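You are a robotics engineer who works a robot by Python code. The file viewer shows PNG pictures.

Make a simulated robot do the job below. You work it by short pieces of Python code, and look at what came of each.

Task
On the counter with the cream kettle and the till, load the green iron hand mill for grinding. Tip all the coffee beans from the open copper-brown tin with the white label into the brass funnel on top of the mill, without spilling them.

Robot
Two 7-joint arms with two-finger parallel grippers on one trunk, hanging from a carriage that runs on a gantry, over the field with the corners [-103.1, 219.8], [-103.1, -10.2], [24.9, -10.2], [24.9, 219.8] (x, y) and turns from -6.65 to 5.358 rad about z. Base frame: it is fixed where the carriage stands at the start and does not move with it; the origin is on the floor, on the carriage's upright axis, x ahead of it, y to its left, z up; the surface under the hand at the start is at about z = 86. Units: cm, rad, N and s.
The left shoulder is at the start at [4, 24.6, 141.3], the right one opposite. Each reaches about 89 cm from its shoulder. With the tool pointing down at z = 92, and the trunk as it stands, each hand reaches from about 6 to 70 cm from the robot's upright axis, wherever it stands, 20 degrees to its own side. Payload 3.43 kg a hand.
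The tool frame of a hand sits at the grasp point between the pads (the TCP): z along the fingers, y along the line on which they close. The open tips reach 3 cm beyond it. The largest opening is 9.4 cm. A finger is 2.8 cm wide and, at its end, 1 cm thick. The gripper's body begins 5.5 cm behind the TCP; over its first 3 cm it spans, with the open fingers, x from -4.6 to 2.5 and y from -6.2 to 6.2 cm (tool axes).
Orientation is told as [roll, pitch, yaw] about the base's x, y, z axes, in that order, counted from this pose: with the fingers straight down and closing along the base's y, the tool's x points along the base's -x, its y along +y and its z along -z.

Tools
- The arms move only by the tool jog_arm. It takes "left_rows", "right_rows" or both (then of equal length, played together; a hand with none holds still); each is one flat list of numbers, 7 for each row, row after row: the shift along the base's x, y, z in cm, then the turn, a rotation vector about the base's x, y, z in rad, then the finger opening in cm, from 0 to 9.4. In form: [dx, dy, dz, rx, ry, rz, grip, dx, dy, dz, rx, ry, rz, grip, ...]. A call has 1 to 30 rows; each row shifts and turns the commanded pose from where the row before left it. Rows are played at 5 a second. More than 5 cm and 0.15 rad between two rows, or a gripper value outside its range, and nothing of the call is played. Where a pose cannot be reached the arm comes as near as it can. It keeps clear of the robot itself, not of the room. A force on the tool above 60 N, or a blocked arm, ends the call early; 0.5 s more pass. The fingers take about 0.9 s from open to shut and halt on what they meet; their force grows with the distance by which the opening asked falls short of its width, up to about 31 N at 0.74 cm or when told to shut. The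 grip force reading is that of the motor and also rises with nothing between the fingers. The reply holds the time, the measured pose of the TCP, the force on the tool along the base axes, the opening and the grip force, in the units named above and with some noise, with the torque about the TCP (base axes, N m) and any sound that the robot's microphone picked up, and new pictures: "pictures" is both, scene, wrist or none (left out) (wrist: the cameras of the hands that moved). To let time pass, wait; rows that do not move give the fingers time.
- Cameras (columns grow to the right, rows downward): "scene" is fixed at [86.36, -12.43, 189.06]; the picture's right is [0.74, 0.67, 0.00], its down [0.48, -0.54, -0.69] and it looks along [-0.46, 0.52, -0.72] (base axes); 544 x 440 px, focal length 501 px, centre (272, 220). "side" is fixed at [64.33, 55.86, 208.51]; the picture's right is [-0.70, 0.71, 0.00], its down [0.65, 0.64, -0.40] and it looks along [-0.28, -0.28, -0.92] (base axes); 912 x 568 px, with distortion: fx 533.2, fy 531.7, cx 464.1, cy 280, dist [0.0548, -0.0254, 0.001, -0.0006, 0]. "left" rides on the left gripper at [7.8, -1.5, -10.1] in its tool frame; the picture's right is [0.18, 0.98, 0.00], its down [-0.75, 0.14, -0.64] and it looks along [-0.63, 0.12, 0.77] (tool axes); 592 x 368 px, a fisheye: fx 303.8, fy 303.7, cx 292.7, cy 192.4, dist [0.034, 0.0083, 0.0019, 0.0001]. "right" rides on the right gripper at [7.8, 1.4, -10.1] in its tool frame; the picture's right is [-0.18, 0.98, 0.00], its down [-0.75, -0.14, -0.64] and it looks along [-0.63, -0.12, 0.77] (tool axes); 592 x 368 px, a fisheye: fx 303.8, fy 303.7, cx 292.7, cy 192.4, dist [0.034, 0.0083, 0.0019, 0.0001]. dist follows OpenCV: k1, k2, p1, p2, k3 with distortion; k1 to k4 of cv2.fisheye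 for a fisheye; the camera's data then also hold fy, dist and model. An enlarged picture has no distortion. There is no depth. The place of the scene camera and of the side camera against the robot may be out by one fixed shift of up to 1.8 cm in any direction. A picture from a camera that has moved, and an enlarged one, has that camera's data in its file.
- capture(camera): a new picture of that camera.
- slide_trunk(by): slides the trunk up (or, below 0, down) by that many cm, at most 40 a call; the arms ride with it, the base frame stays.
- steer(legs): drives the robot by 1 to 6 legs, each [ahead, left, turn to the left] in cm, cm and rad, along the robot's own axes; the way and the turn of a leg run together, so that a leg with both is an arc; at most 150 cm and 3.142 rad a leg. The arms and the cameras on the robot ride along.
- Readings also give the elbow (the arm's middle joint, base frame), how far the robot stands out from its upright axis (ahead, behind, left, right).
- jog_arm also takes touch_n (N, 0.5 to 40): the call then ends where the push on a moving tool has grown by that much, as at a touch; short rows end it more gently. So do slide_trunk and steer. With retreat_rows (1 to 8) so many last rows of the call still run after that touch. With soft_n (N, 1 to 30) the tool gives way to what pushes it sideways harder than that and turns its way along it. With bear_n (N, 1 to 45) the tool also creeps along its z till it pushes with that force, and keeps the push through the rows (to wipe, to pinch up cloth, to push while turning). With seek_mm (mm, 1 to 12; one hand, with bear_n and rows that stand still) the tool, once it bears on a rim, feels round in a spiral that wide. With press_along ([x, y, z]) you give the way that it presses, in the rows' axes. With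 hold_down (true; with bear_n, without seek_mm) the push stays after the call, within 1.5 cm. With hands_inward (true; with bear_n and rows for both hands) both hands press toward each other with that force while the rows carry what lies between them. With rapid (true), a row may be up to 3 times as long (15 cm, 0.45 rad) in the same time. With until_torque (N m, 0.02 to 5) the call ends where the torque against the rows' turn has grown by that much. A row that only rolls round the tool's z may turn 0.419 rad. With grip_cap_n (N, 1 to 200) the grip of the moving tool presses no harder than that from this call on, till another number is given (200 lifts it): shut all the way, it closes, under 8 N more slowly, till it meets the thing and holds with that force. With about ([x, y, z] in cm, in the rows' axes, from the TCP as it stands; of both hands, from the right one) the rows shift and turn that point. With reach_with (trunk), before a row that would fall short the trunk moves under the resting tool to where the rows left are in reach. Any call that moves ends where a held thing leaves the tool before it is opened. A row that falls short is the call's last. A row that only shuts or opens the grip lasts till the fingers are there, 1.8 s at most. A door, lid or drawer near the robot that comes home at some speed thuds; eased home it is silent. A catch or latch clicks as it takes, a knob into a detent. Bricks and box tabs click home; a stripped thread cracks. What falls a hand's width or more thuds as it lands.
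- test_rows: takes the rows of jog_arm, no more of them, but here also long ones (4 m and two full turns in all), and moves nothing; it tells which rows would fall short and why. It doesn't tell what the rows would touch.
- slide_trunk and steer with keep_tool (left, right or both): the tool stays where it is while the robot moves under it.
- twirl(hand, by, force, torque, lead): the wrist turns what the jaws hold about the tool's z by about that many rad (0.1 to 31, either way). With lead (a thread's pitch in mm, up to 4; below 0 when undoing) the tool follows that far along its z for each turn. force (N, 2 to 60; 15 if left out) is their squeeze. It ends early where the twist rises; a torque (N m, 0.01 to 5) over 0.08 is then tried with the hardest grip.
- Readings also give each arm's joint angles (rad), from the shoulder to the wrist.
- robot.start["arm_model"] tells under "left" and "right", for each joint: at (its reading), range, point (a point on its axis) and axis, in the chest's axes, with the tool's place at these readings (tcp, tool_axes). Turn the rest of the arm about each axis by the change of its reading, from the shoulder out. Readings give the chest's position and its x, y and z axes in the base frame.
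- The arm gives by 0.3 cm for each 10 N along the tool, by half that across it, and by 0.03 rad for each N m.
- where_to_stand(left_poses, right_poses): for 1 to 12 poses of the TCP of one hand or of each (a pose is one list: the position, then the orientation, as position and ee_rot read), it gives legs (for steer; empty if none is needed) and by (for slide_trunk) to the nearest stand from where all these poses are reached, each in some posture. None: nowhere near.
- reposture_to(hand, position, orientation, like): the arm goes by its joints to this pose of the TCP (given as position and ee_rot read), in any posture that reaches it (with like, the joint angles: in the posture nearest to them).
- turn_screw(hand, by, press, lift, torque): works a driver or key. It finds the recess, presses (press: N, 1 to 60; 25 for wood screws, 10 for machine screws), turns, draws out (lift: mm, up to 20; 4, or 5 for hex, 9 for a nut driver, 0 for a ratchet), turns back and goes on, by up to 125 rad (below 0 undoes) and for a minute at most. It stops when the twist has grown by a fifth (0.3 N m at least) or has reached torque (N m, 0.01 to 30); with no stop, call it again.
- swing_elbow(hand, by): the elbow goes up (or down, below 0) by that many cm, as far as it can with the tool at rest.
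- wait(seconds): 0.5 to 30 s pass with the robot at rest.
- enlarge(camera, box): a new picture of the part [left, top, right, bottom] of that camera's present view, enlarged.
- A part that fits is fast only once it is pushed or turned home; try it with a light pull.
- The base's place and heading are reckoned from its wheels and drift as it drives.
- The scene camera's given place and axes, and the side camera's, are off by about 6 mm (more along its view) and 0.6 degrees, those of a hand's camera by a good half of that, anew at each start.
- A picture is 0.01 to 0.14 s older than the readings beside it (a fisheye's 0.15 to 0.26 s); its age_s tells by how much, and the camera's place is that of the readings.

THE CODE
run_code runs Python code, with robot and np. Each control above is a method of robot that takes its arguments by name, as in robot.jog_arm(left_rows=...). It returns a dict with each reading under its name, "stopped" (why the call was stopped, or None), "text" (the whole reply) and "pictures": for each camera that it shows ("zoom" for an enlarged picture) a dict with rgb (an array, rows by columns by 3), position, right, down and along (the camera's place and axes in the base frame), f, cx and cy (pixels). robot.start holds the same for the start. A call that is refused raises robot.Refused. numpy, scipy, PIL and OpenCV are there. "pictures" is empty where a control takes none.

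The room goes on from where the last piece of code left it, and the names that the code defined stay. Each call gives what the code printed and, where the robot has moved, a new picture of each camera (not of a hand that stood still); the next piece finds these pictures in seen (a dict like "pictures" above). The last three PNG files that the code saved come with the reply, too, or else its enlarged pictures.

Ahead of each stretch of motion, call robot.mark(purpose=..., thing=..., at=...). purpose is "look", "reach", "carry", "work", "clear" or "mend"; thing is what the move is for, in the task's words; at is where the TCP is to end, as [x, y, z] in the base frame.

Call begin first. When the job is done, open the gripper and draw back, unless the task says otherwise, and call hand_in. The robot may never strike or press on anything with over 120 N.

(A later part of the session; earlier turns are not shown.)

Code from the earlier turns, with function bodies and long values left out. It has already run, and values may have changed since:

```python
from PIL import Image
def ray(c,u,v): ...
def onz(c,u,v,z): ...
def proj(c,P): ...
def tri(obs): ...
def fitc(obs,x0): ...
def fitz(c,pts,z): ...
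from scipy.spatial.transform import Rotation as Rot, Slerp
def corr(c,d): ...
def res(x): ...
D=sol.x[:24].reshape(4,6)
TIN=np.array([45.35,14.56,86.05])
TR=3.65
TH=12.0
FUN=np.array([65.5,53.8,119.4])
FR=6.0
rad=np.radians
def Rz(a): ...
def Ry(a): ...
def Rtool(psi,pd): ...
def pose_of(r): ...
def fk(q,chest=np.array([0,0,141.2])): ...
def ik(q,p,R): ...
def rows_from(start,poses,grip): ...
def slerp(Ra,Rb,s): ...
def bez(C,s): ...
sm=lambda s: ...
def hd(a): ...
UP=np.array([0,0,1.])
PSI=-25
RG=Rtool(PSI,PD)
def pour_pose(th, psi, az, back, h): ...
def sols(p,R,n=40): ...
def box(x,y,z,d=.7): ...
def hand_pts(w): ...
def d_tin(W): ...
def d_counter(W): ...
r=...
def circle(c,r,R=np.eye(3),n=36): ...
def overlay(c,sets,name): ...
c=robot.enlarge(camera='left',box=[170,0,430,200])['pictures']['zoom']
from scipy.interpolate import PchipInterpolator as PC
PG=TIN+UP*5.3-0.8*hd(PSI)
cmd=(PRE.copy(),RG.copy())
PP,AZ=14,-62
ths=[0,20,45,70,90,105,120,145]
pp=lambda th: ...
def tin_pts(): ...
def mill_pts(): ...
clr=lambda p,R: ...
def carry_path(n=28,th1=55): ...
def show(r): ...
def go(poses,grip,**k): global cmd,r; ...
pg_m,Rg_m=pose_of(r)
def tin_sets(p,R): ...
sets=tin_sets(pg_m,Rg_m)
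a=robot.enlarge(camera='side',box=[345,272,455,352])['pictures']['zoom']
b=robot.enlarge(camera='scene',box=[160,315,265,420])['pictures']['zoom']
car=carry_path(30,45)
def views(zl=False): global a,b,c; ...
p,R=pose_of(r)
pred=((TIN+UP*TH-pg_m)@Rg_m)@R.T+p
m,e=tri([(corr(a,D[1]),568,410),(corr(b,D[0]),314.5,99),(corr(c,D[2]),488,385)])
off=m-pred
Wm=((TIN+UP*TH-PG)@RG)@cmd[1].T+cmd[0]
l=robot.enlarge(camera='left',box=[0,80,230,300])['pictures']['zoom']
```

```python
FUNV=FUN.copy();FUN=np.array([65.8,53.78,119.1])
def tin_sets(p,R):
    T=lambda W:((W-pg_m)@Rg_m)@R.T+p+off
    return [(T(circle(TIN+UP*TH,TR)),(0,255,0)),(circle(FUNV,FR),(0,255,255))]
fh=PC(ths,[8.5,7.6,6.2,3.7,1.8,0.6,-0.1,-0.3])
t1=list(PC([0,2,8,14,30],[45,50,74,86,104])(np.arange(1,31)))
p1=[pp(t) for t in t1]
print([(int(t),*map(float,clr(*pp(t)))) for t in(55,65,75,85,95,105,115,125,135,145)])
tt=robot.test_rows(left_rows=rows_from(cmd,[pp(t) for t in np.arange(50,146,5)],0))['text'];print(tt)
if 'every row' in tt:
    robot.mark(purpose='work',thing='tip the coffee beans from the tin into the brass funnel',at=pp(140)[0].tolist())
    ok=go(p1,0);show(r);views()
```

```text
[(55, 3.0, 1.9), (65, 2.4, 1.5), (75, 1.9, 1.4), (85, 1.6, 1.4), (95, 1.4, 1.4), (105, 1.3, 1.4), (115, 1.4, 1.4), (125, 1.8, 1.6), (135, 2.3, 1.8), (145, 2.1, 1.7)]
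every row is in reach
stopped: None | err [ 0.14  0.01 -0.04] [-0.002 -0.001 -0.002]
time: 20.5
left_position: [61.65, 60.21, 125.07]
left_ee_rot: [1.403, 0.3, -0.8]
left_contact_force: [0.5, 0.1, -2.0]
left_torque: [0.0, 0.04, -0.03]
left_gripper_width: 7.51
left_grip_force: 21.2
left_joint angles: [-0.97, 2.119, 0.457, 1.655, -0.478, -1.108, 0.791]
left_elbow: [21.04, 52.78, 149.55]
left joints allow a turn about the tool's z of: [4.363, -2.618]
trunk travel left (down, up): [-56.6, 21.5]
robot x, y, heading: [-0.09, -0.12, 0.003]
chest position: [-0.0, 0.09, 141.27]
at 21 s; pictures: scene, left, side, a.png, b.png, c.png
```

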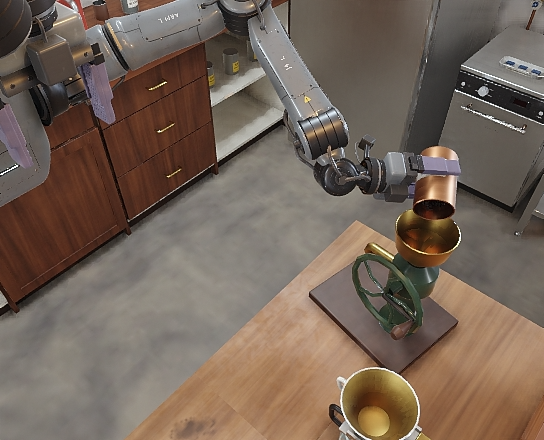

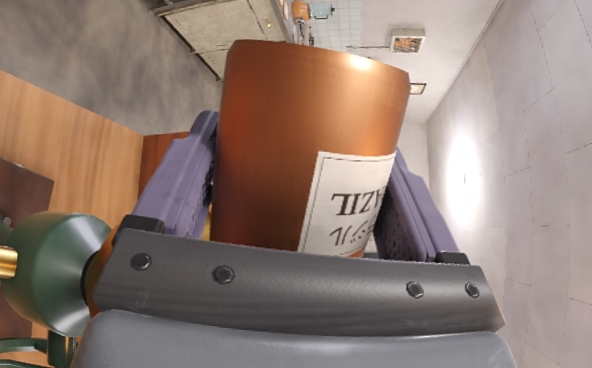

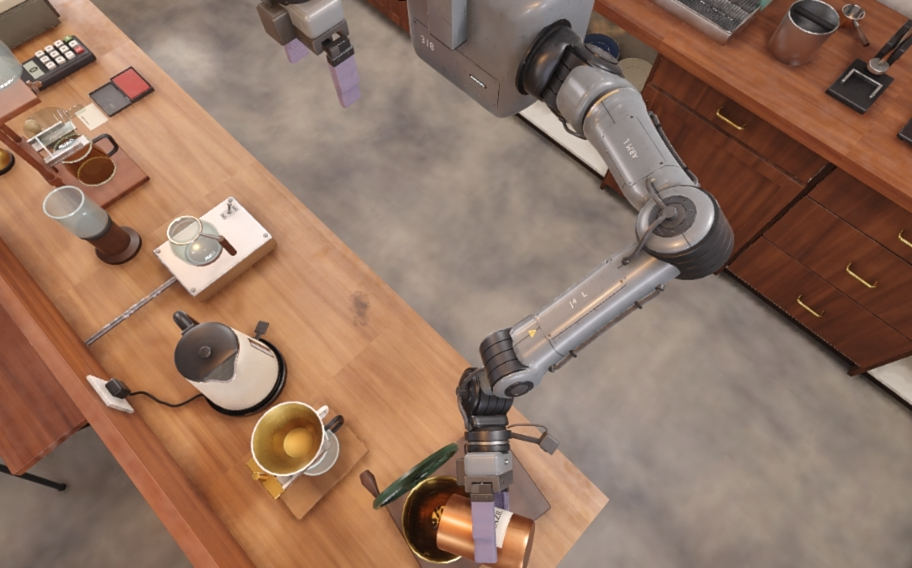

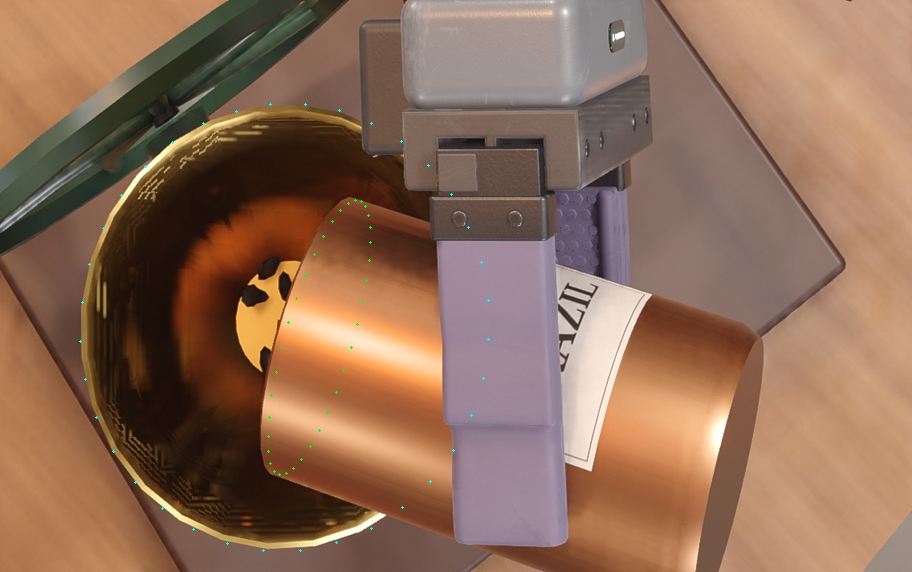

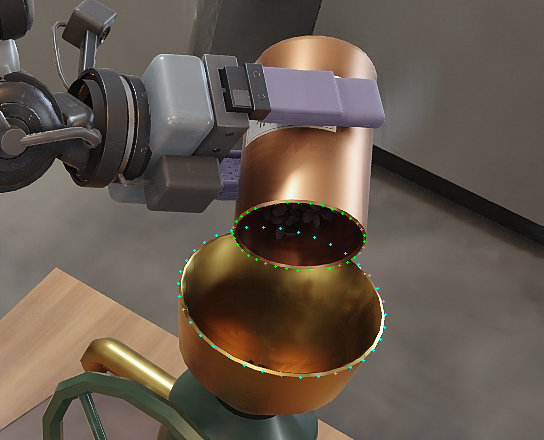

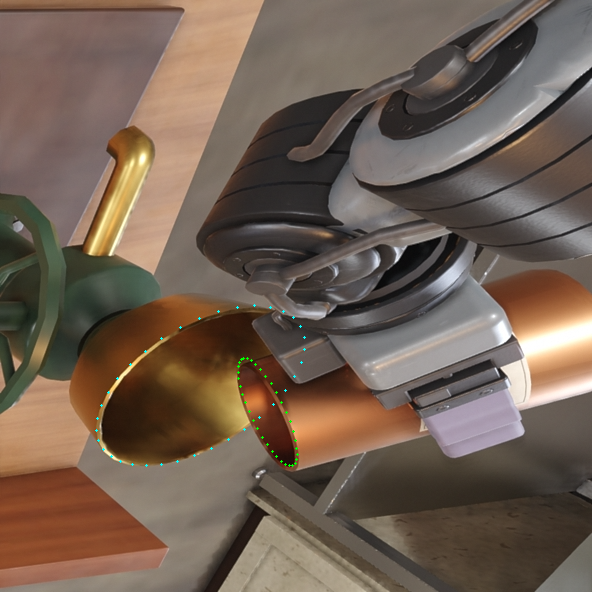

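```python
t2=list(PC([0,20,30],[104,121,134])(np.arange(1,31)))
p2=[pp(t) for t in t2]
tt=robot.test_rows(left_rows=rows_from(cmd,p2,0))['text'];print(tt)
if 'every row' in tt:
    robot.mark(purpose='work',thing='tip the coffee beans from the tin into the brass funnel',at=p2[-1][0].tolist())
    ok=go(p2,0);show(r);views()
```

```text
every row is in reach
stopped: None | err [-0.06 -0.03 -0.1 ] [ 0.001 -0.003 -0.002]
time: 27.8
left_position: [63.16, 56.96, 126.16]
left_ee_rot: [1.61, 0.796, -0.688]
left_contact_force: [0.3, -0.6, -1.4]
left_torque: [0.03, -0.02, -0.02]
left_gripper_width: 7.51
left_grip_force: 21.2
left_joint angles: [-1.108, 2.29, 0.531, 1.583, -0.733, -1.304, 0.627]
left_elbow: [26.23, 49.01, 149.18]
left joints allow a turn about the tool's z of: [4.189, -2.967]
trunk travel left (down, up): [-56.6, 21.5]
robot x, y, heading: [-0.09, -0.12, 0.003]
chest position: [-0.0, 0.1, 141.27]
at 28 s; pictures: scene, left, side, a.png, b.png, c.png
```

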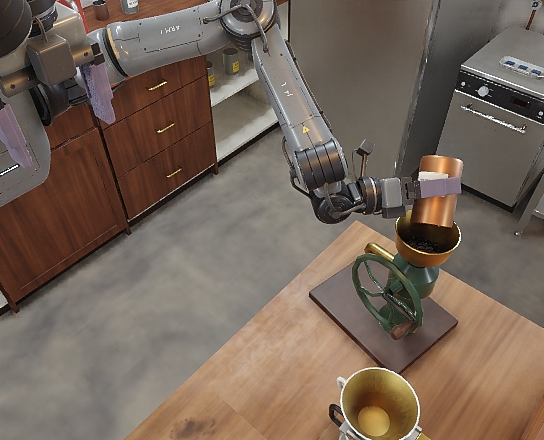

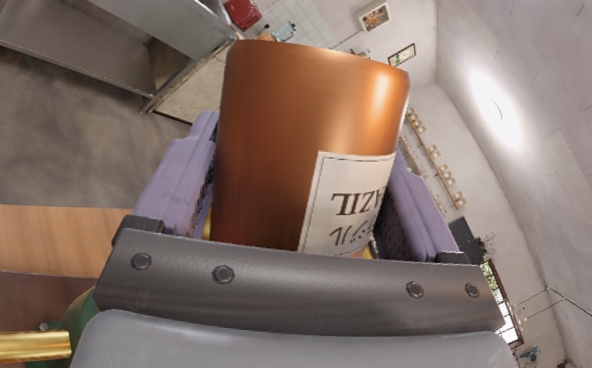

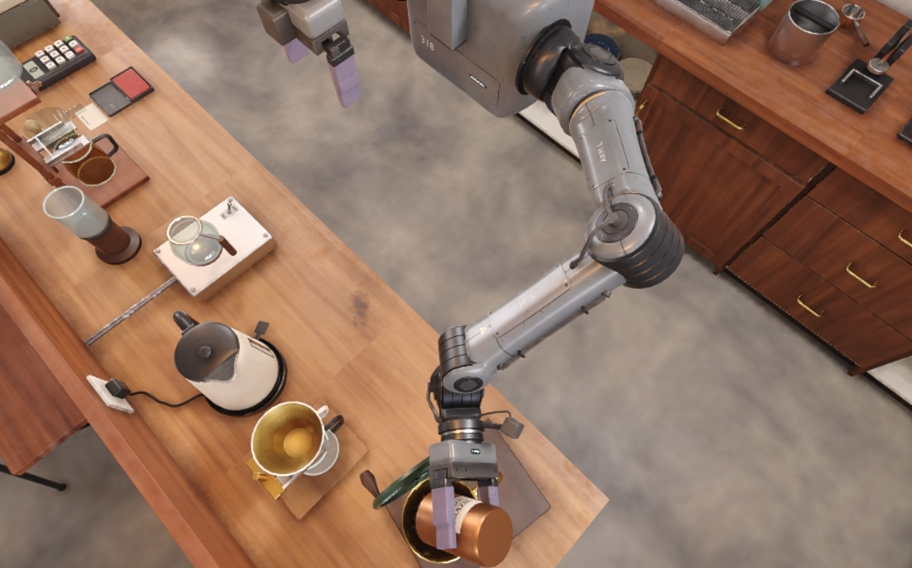

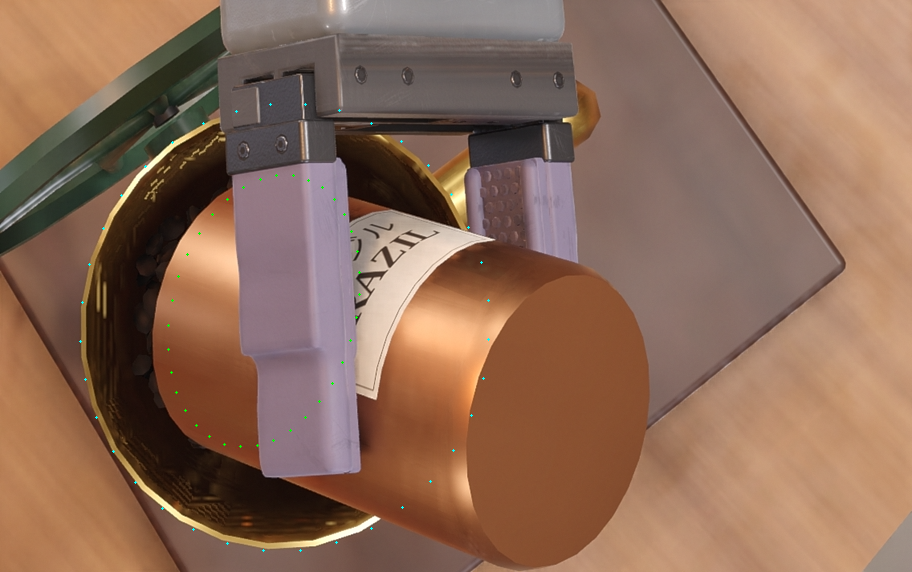

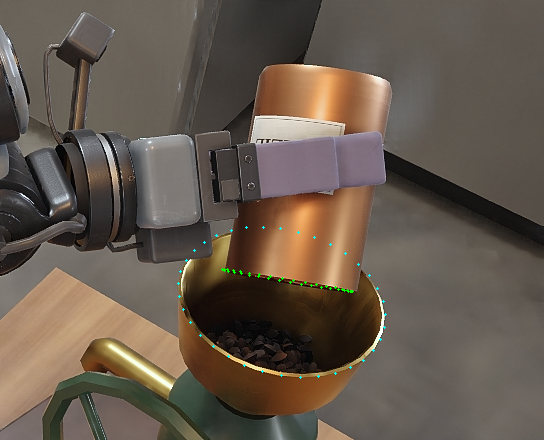

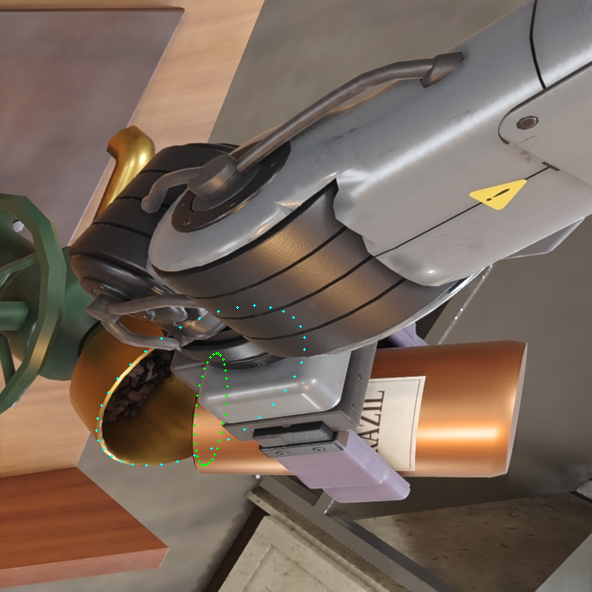

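```python
back=[]
for s in np.linspace(0,1,18)[1:]:
    t=134+(45-134)*sm(s);p,R=pp(t);back.append((p+UP*1.0*sm(s*3),R))
tt=robot.test_rows(left_rows=rows_from(cmd,back,0))['text'];print(tt)
if 'every row' in tt:
    robot.mark(purpose='work',thing='right the tin after pouring',at=back[-1][0].tolist())
    ok=go(back,0);show(r)
    g=lambda im,gm=.55:Image.fromarray((255*(im/255.)**gm).astype(np.uint8))
    g(robot.enlarge(camera='scene',box=[400,128,476,198])['pictures']['zoom']['rgb']).save('b.png')
    g(robot.enlarge(camera='side',box=[340,400,620,568])['pictures']['zoom']['rgb'],.75).save('a.png')
```

```text
every row is in reach
stopped: None | err [ 0.02 -0.04 -0.02] [0.002 0.003 0.004]
time: 31.4
left_position: [59.15, 64.64, 124.26]
left_ee_rot: [1.088, -0.681, -0.725]
left_contact_force: [0.1, -0.2, -0.7]
left_torque: [0.04, 0.01, -0.04]
left_gripper_width: 7.51
left_grip_force: 20.6
left_joint angles: [-0.808, 1.686, 0.518, 1.669, -0.204, -0.623, 1.094]
left_elbow: [10.07, 58.15, 143.03]
left joints allow a turn about the tool's z of: [5.061, -1.92]
trunk travel left (down, up): [-56.6, 21.5]
robot x, y, heading: [-0.09, -0.12, 0.003]
chest position: [-0.14, 0.1, 141.14]
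at 31 s; pictures: scene, left, side, b.png, a.png
```

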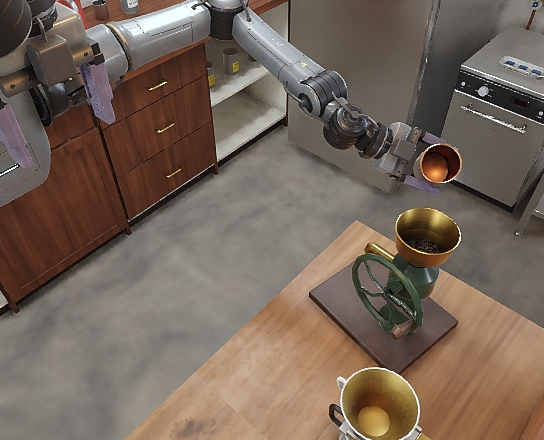

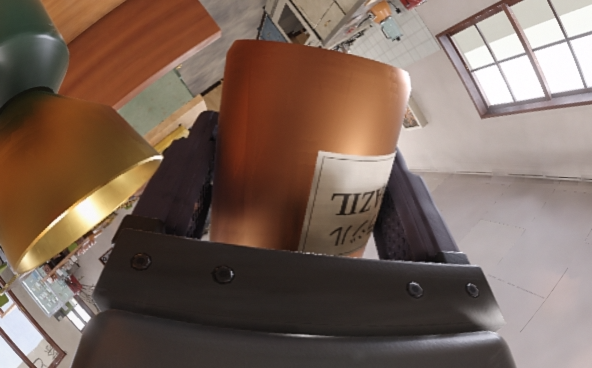

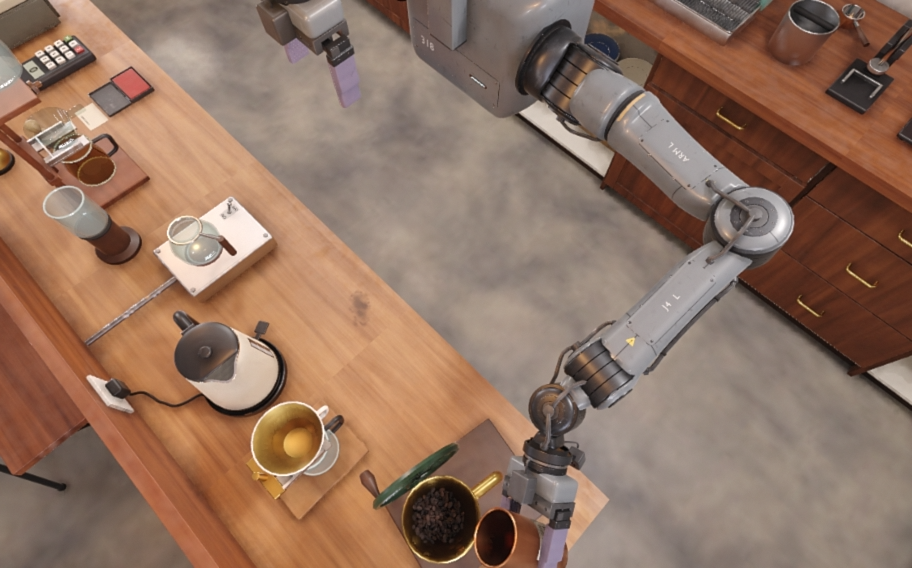

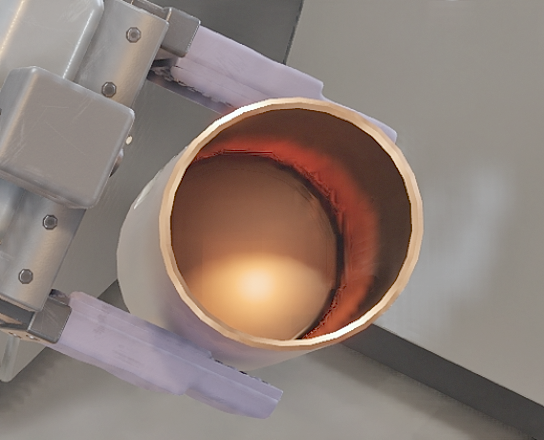

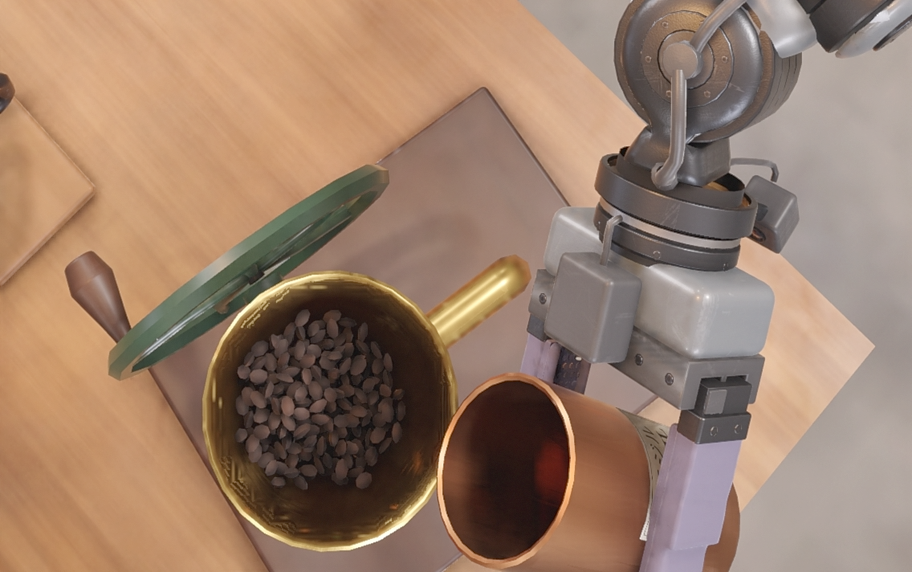

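```python
ret=[];n=27;pe=cmd[0].copy();PE=PG+UP*0.7
for s in np.linspace(1,0,n+1)[1:]:
    u=sm(s);p=bez([PE,PG+UP*22,[42,36,126],[47,63,128],pe],u)
    psi=PSI+(PP-PSI)*sm((u-.08)/.8);th=45*np.clip((u-.6)/.4,0,1)**2
    ret.append((p,Rot.from_rotvec(np.cross(UP,hd(AZ+psi-PP))*rad(th)).as_matrix()@Rz(psi-PSI)@RG))
rw=np.array(rows_from(cmd,ret,0)).reshape(-1,7);print(np.linalg.norm(rw[:,:3],axis=1).max(),np.linalg.norm(rw[:,3:6],axis=1).max(),min(min(clr(*x)) for x in ret))
tt=robot.test_rows(left_rows=rows_from(cmd,ret,0))['text'];print(tt)
if 'every row' in tt:
    robot.mark(purpose='carry',thing='empty tin, back to its place on the counter',at=PG.tolist())
    ok=go(ret,0);show(r)
    if ok:
        go([(PG+UP*z,RG) for z in(.4,.15,-.05,-.2)],0,touch_n=2.5);show(r)
    g(robot.enlarge(camera='side',box=[345,272,455,352])['pictures']['zoom']['rgb']).save('a.png')
    g(robot.enlarge(camera='right',box=[295,0,375,75])['pictures']['zoom']['rgb']).save('b.png')
```

```text
4.427489720594585 0.10319427307066284 3.1
every row is in reach
stopped: None | err [ 0.14  0.04 -0.06] [ 0.001 -0.002 -0.001]
time: 37.4
left_position: [44.76, 14.94, 91.99]
left_ee_rot: [0.006, -1.293, -0.443]
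left_contact_force: [-0.4, -0.2, -1.4]
left_torque: [-0.01, 0.02, 0.01]
left_gripper_width: 7.51
left_grip_force: 20.9
left_joint angles: [-0.269, 0.457, -0.487, 1.723, 0.094, -0.002, 0.291]
left_elbow: [-1.83, 38.09, 110.7]
left joints allow a turn about the tool's z of: [3.84, -3.142]
trunk travel left (down, up): [-56.6, 21.5]
robot x, y, heading: [-0.09, -0.12, 0.003]
chest position: [-0.0, 0.11, 141.26]
stopped: stopped in row 4 (left hand): the force on the tool changed by as much as was asked; the commanded pose now lies on the row's line, as far along as the tool got | err [ 0.04 -0.01  0.3 ] [-0.    -0.003  0.002]
time: 38.9
left_position: [44.66, 14.89, 91.45]
left_ee_rot: [0.004, -1.294, -0.438]
left_contact_force: [-0.1, -0.4, 0.2]
left_torque: [-0.06, -0.01, 0.03]
left_gripper_width: 7.51
left_grip_force: 21.0
left_joint angles: [-0.265, 0.452, -0.49, 1.703, 0.094, 0.014, 0.29]
left_elbow: [-1.38, 38.04, 110.56]
left joints allow a turn about the tool's z of: [3.84, -3.142]
trunk travel left (down, up): [-56.6, 21.5]
robot x, y, heading: [-0.09, -0.12, 0.003]
chest position: [-0.0, 0.1, 141.26]
stopped in row 4 (left hand): the force on the tool changed by as much as was asked; the commanded pose now lies on the row's line, as far along as the tool got
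at 39 s; pictures: scene, left, side, a.png, b.png
```

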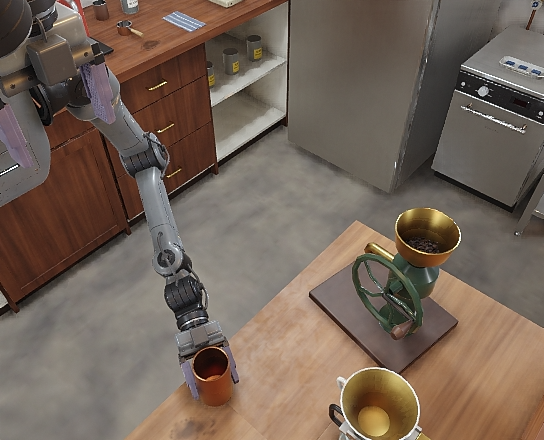

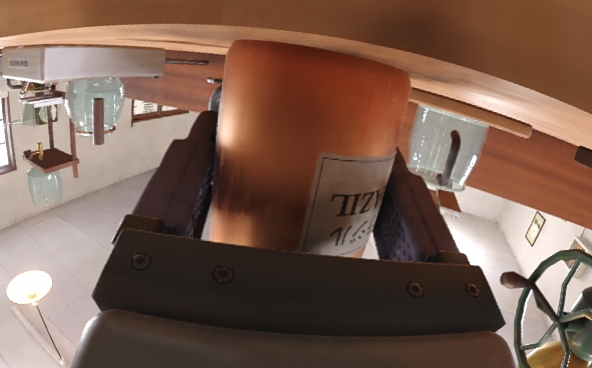

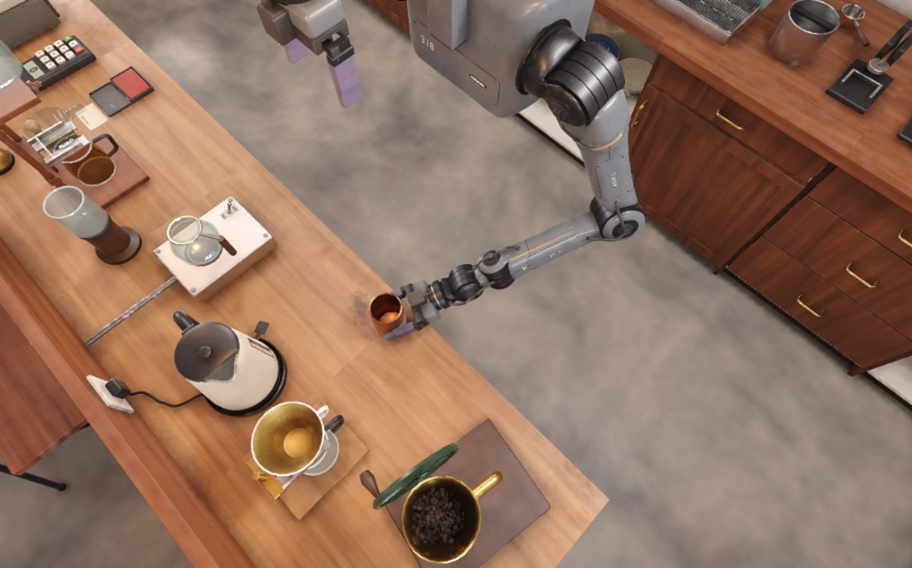

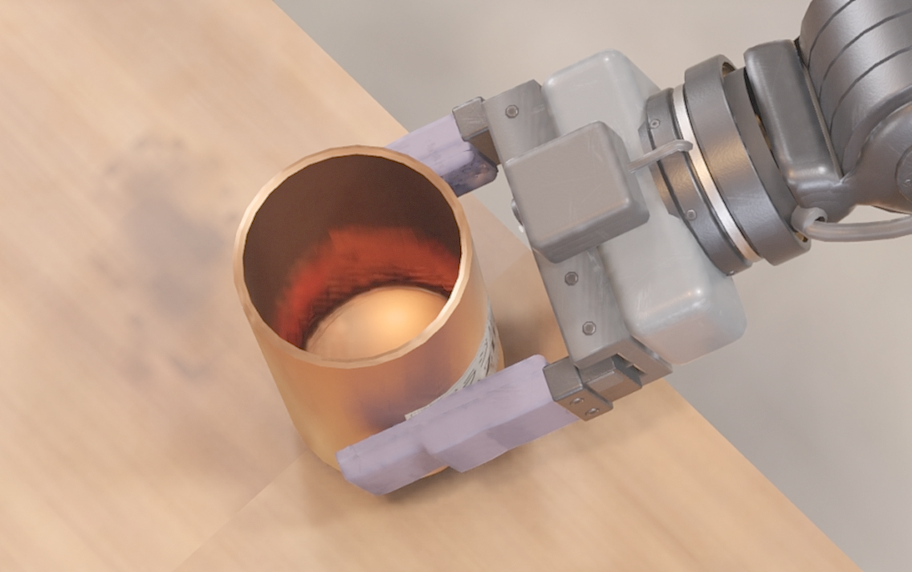

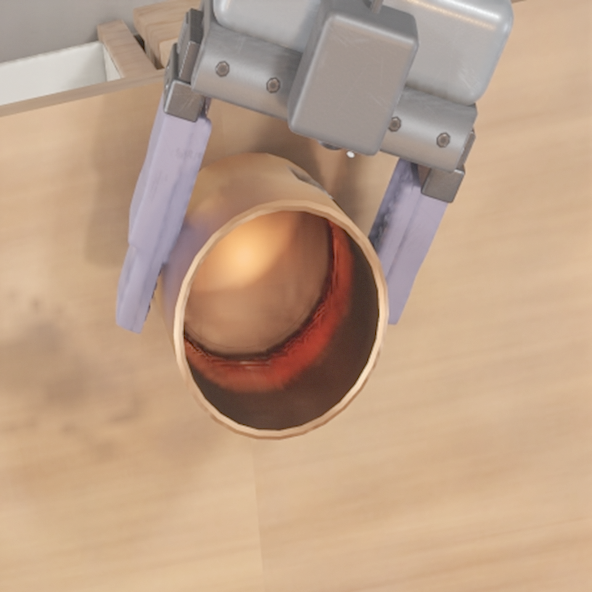

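```python
p0,Rn=cmd;END=p0-16*hd(PSI)+UP*6
robot.mark(purpose='clear',thing='empty tin',at=END.tolist())
go([cmd],9.4);print(r['left_gripper_width'])
if r['left_gripper_width']>9.0:
    go([(bez([p0,p0-8*hd(PSI)+UP*1,END],sm(s)),Rn) for s in np.linspace(0,1,10)[1:]],9.4)
show(r)
g(robot.enlarge(camera='side',box=[240,270,680,568])['pictures']['zoom']['rgb'],.8).save('a.png')
g(robot.enlarge(camera='scene',box=[290,180,544,400])['pictures']['zoom']['rgb'],.8).save('b.png')
g(robot.enlarge(camera='right',box=[415,15,570,180])['pictures']['zoom']['rgb'],.8).save('c.png')
```

```text
stopped: None | err [-0.01  0.   -0.01] [0. 0. 0.]
9.41
stopped: None | err [ 0.03 -0.11 -0.11] [0. 0. 0.]
time: 41.7
left_position: [30.19, 21.54, 97.34]
left_ee_rot: [0.004, -1.294, -0.438]
left_contact_force: [0.5, 0.1, -0.5]
left_torque: [0.01, -0.02, 0.04]
left_gripper_width: 9.41
left_grip_force: 0.1
left_joint angles: [-0.794, 0.716, -0.33, 2.103, 0.243, 0.119, 0.321]
left_elbow: [-12.58, 45.99, 120.65]
left joints allow a turn about the tool's z of: [3.491, -2.967]
trunk travel left (down, up): [-56.6, 21.5]
robot x, y, heading: [-0.09, -0.12, 0.003]
chest position: [0.01, 0.1, 141.26]
at 42 s; pictures: scene, left, side, a.png, b.png, c.png
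```

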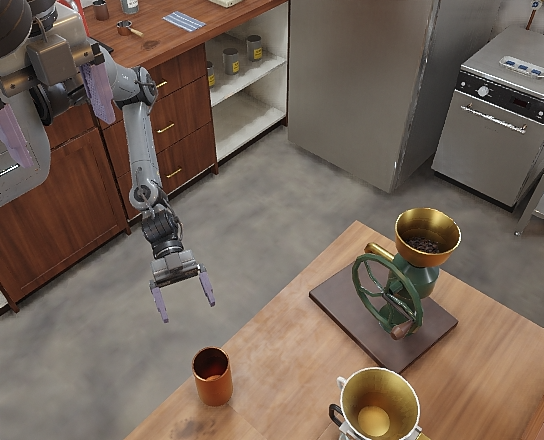

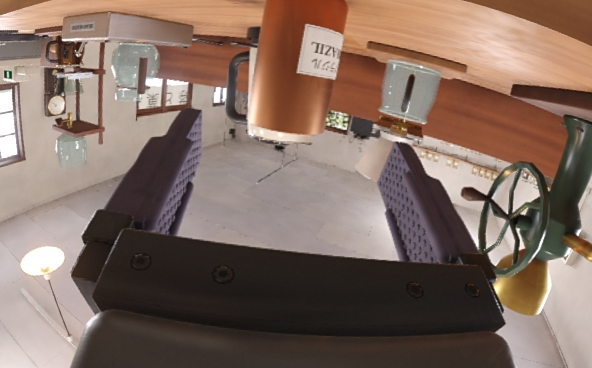

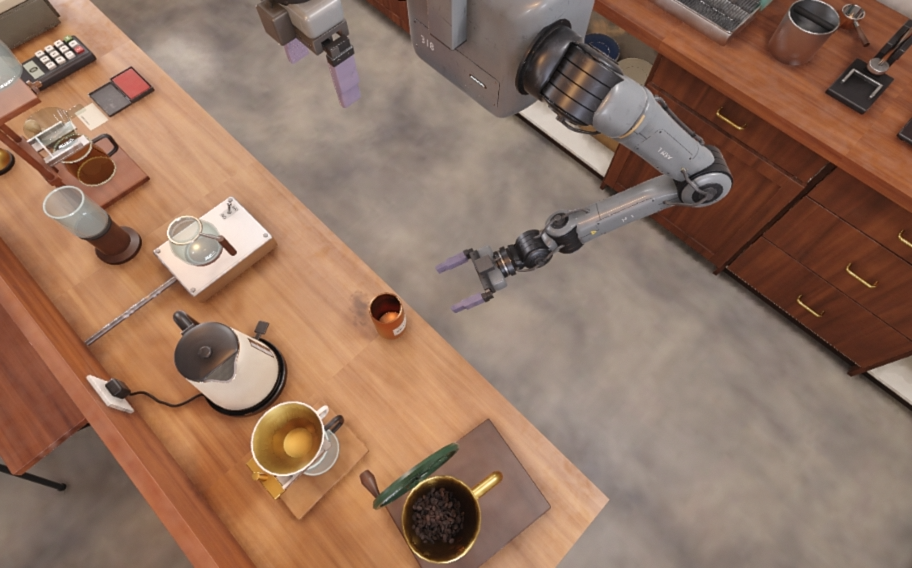

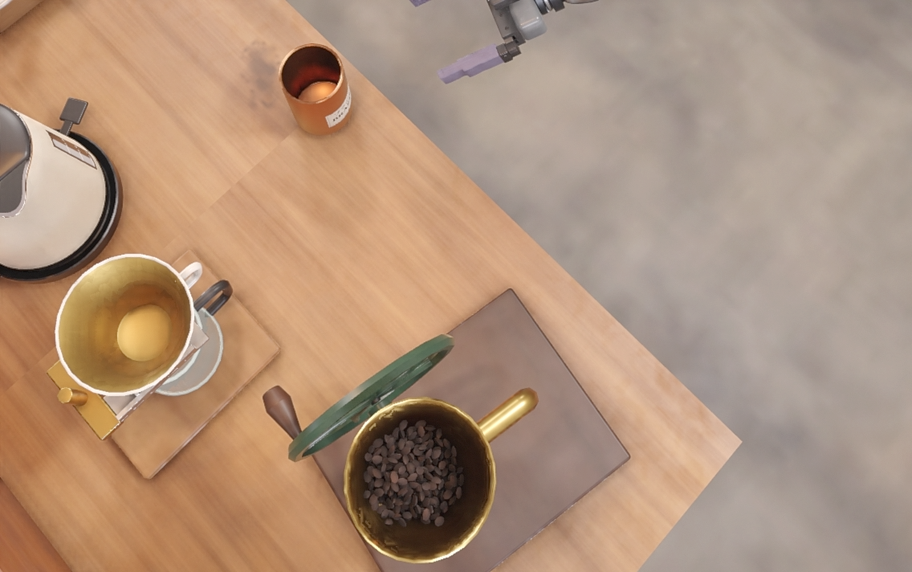

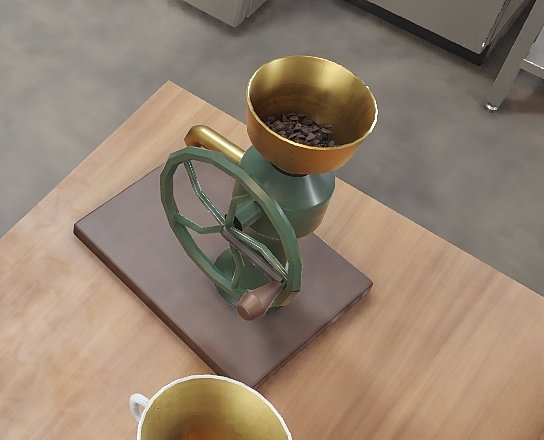

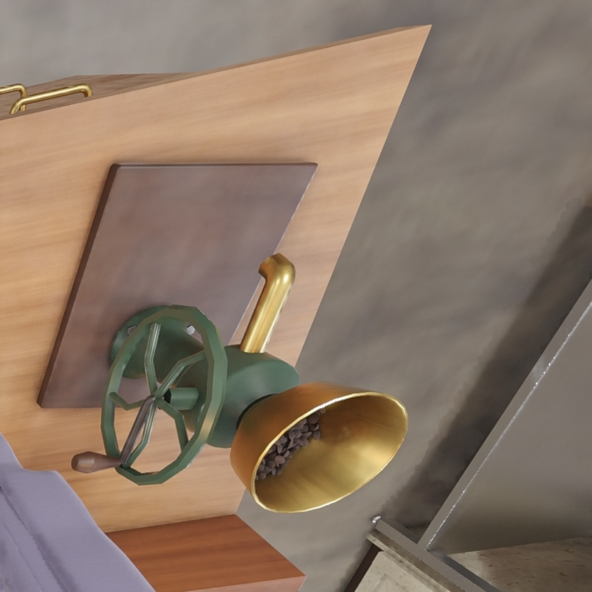

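Request:
hand_in()

```text
Handed in.
```

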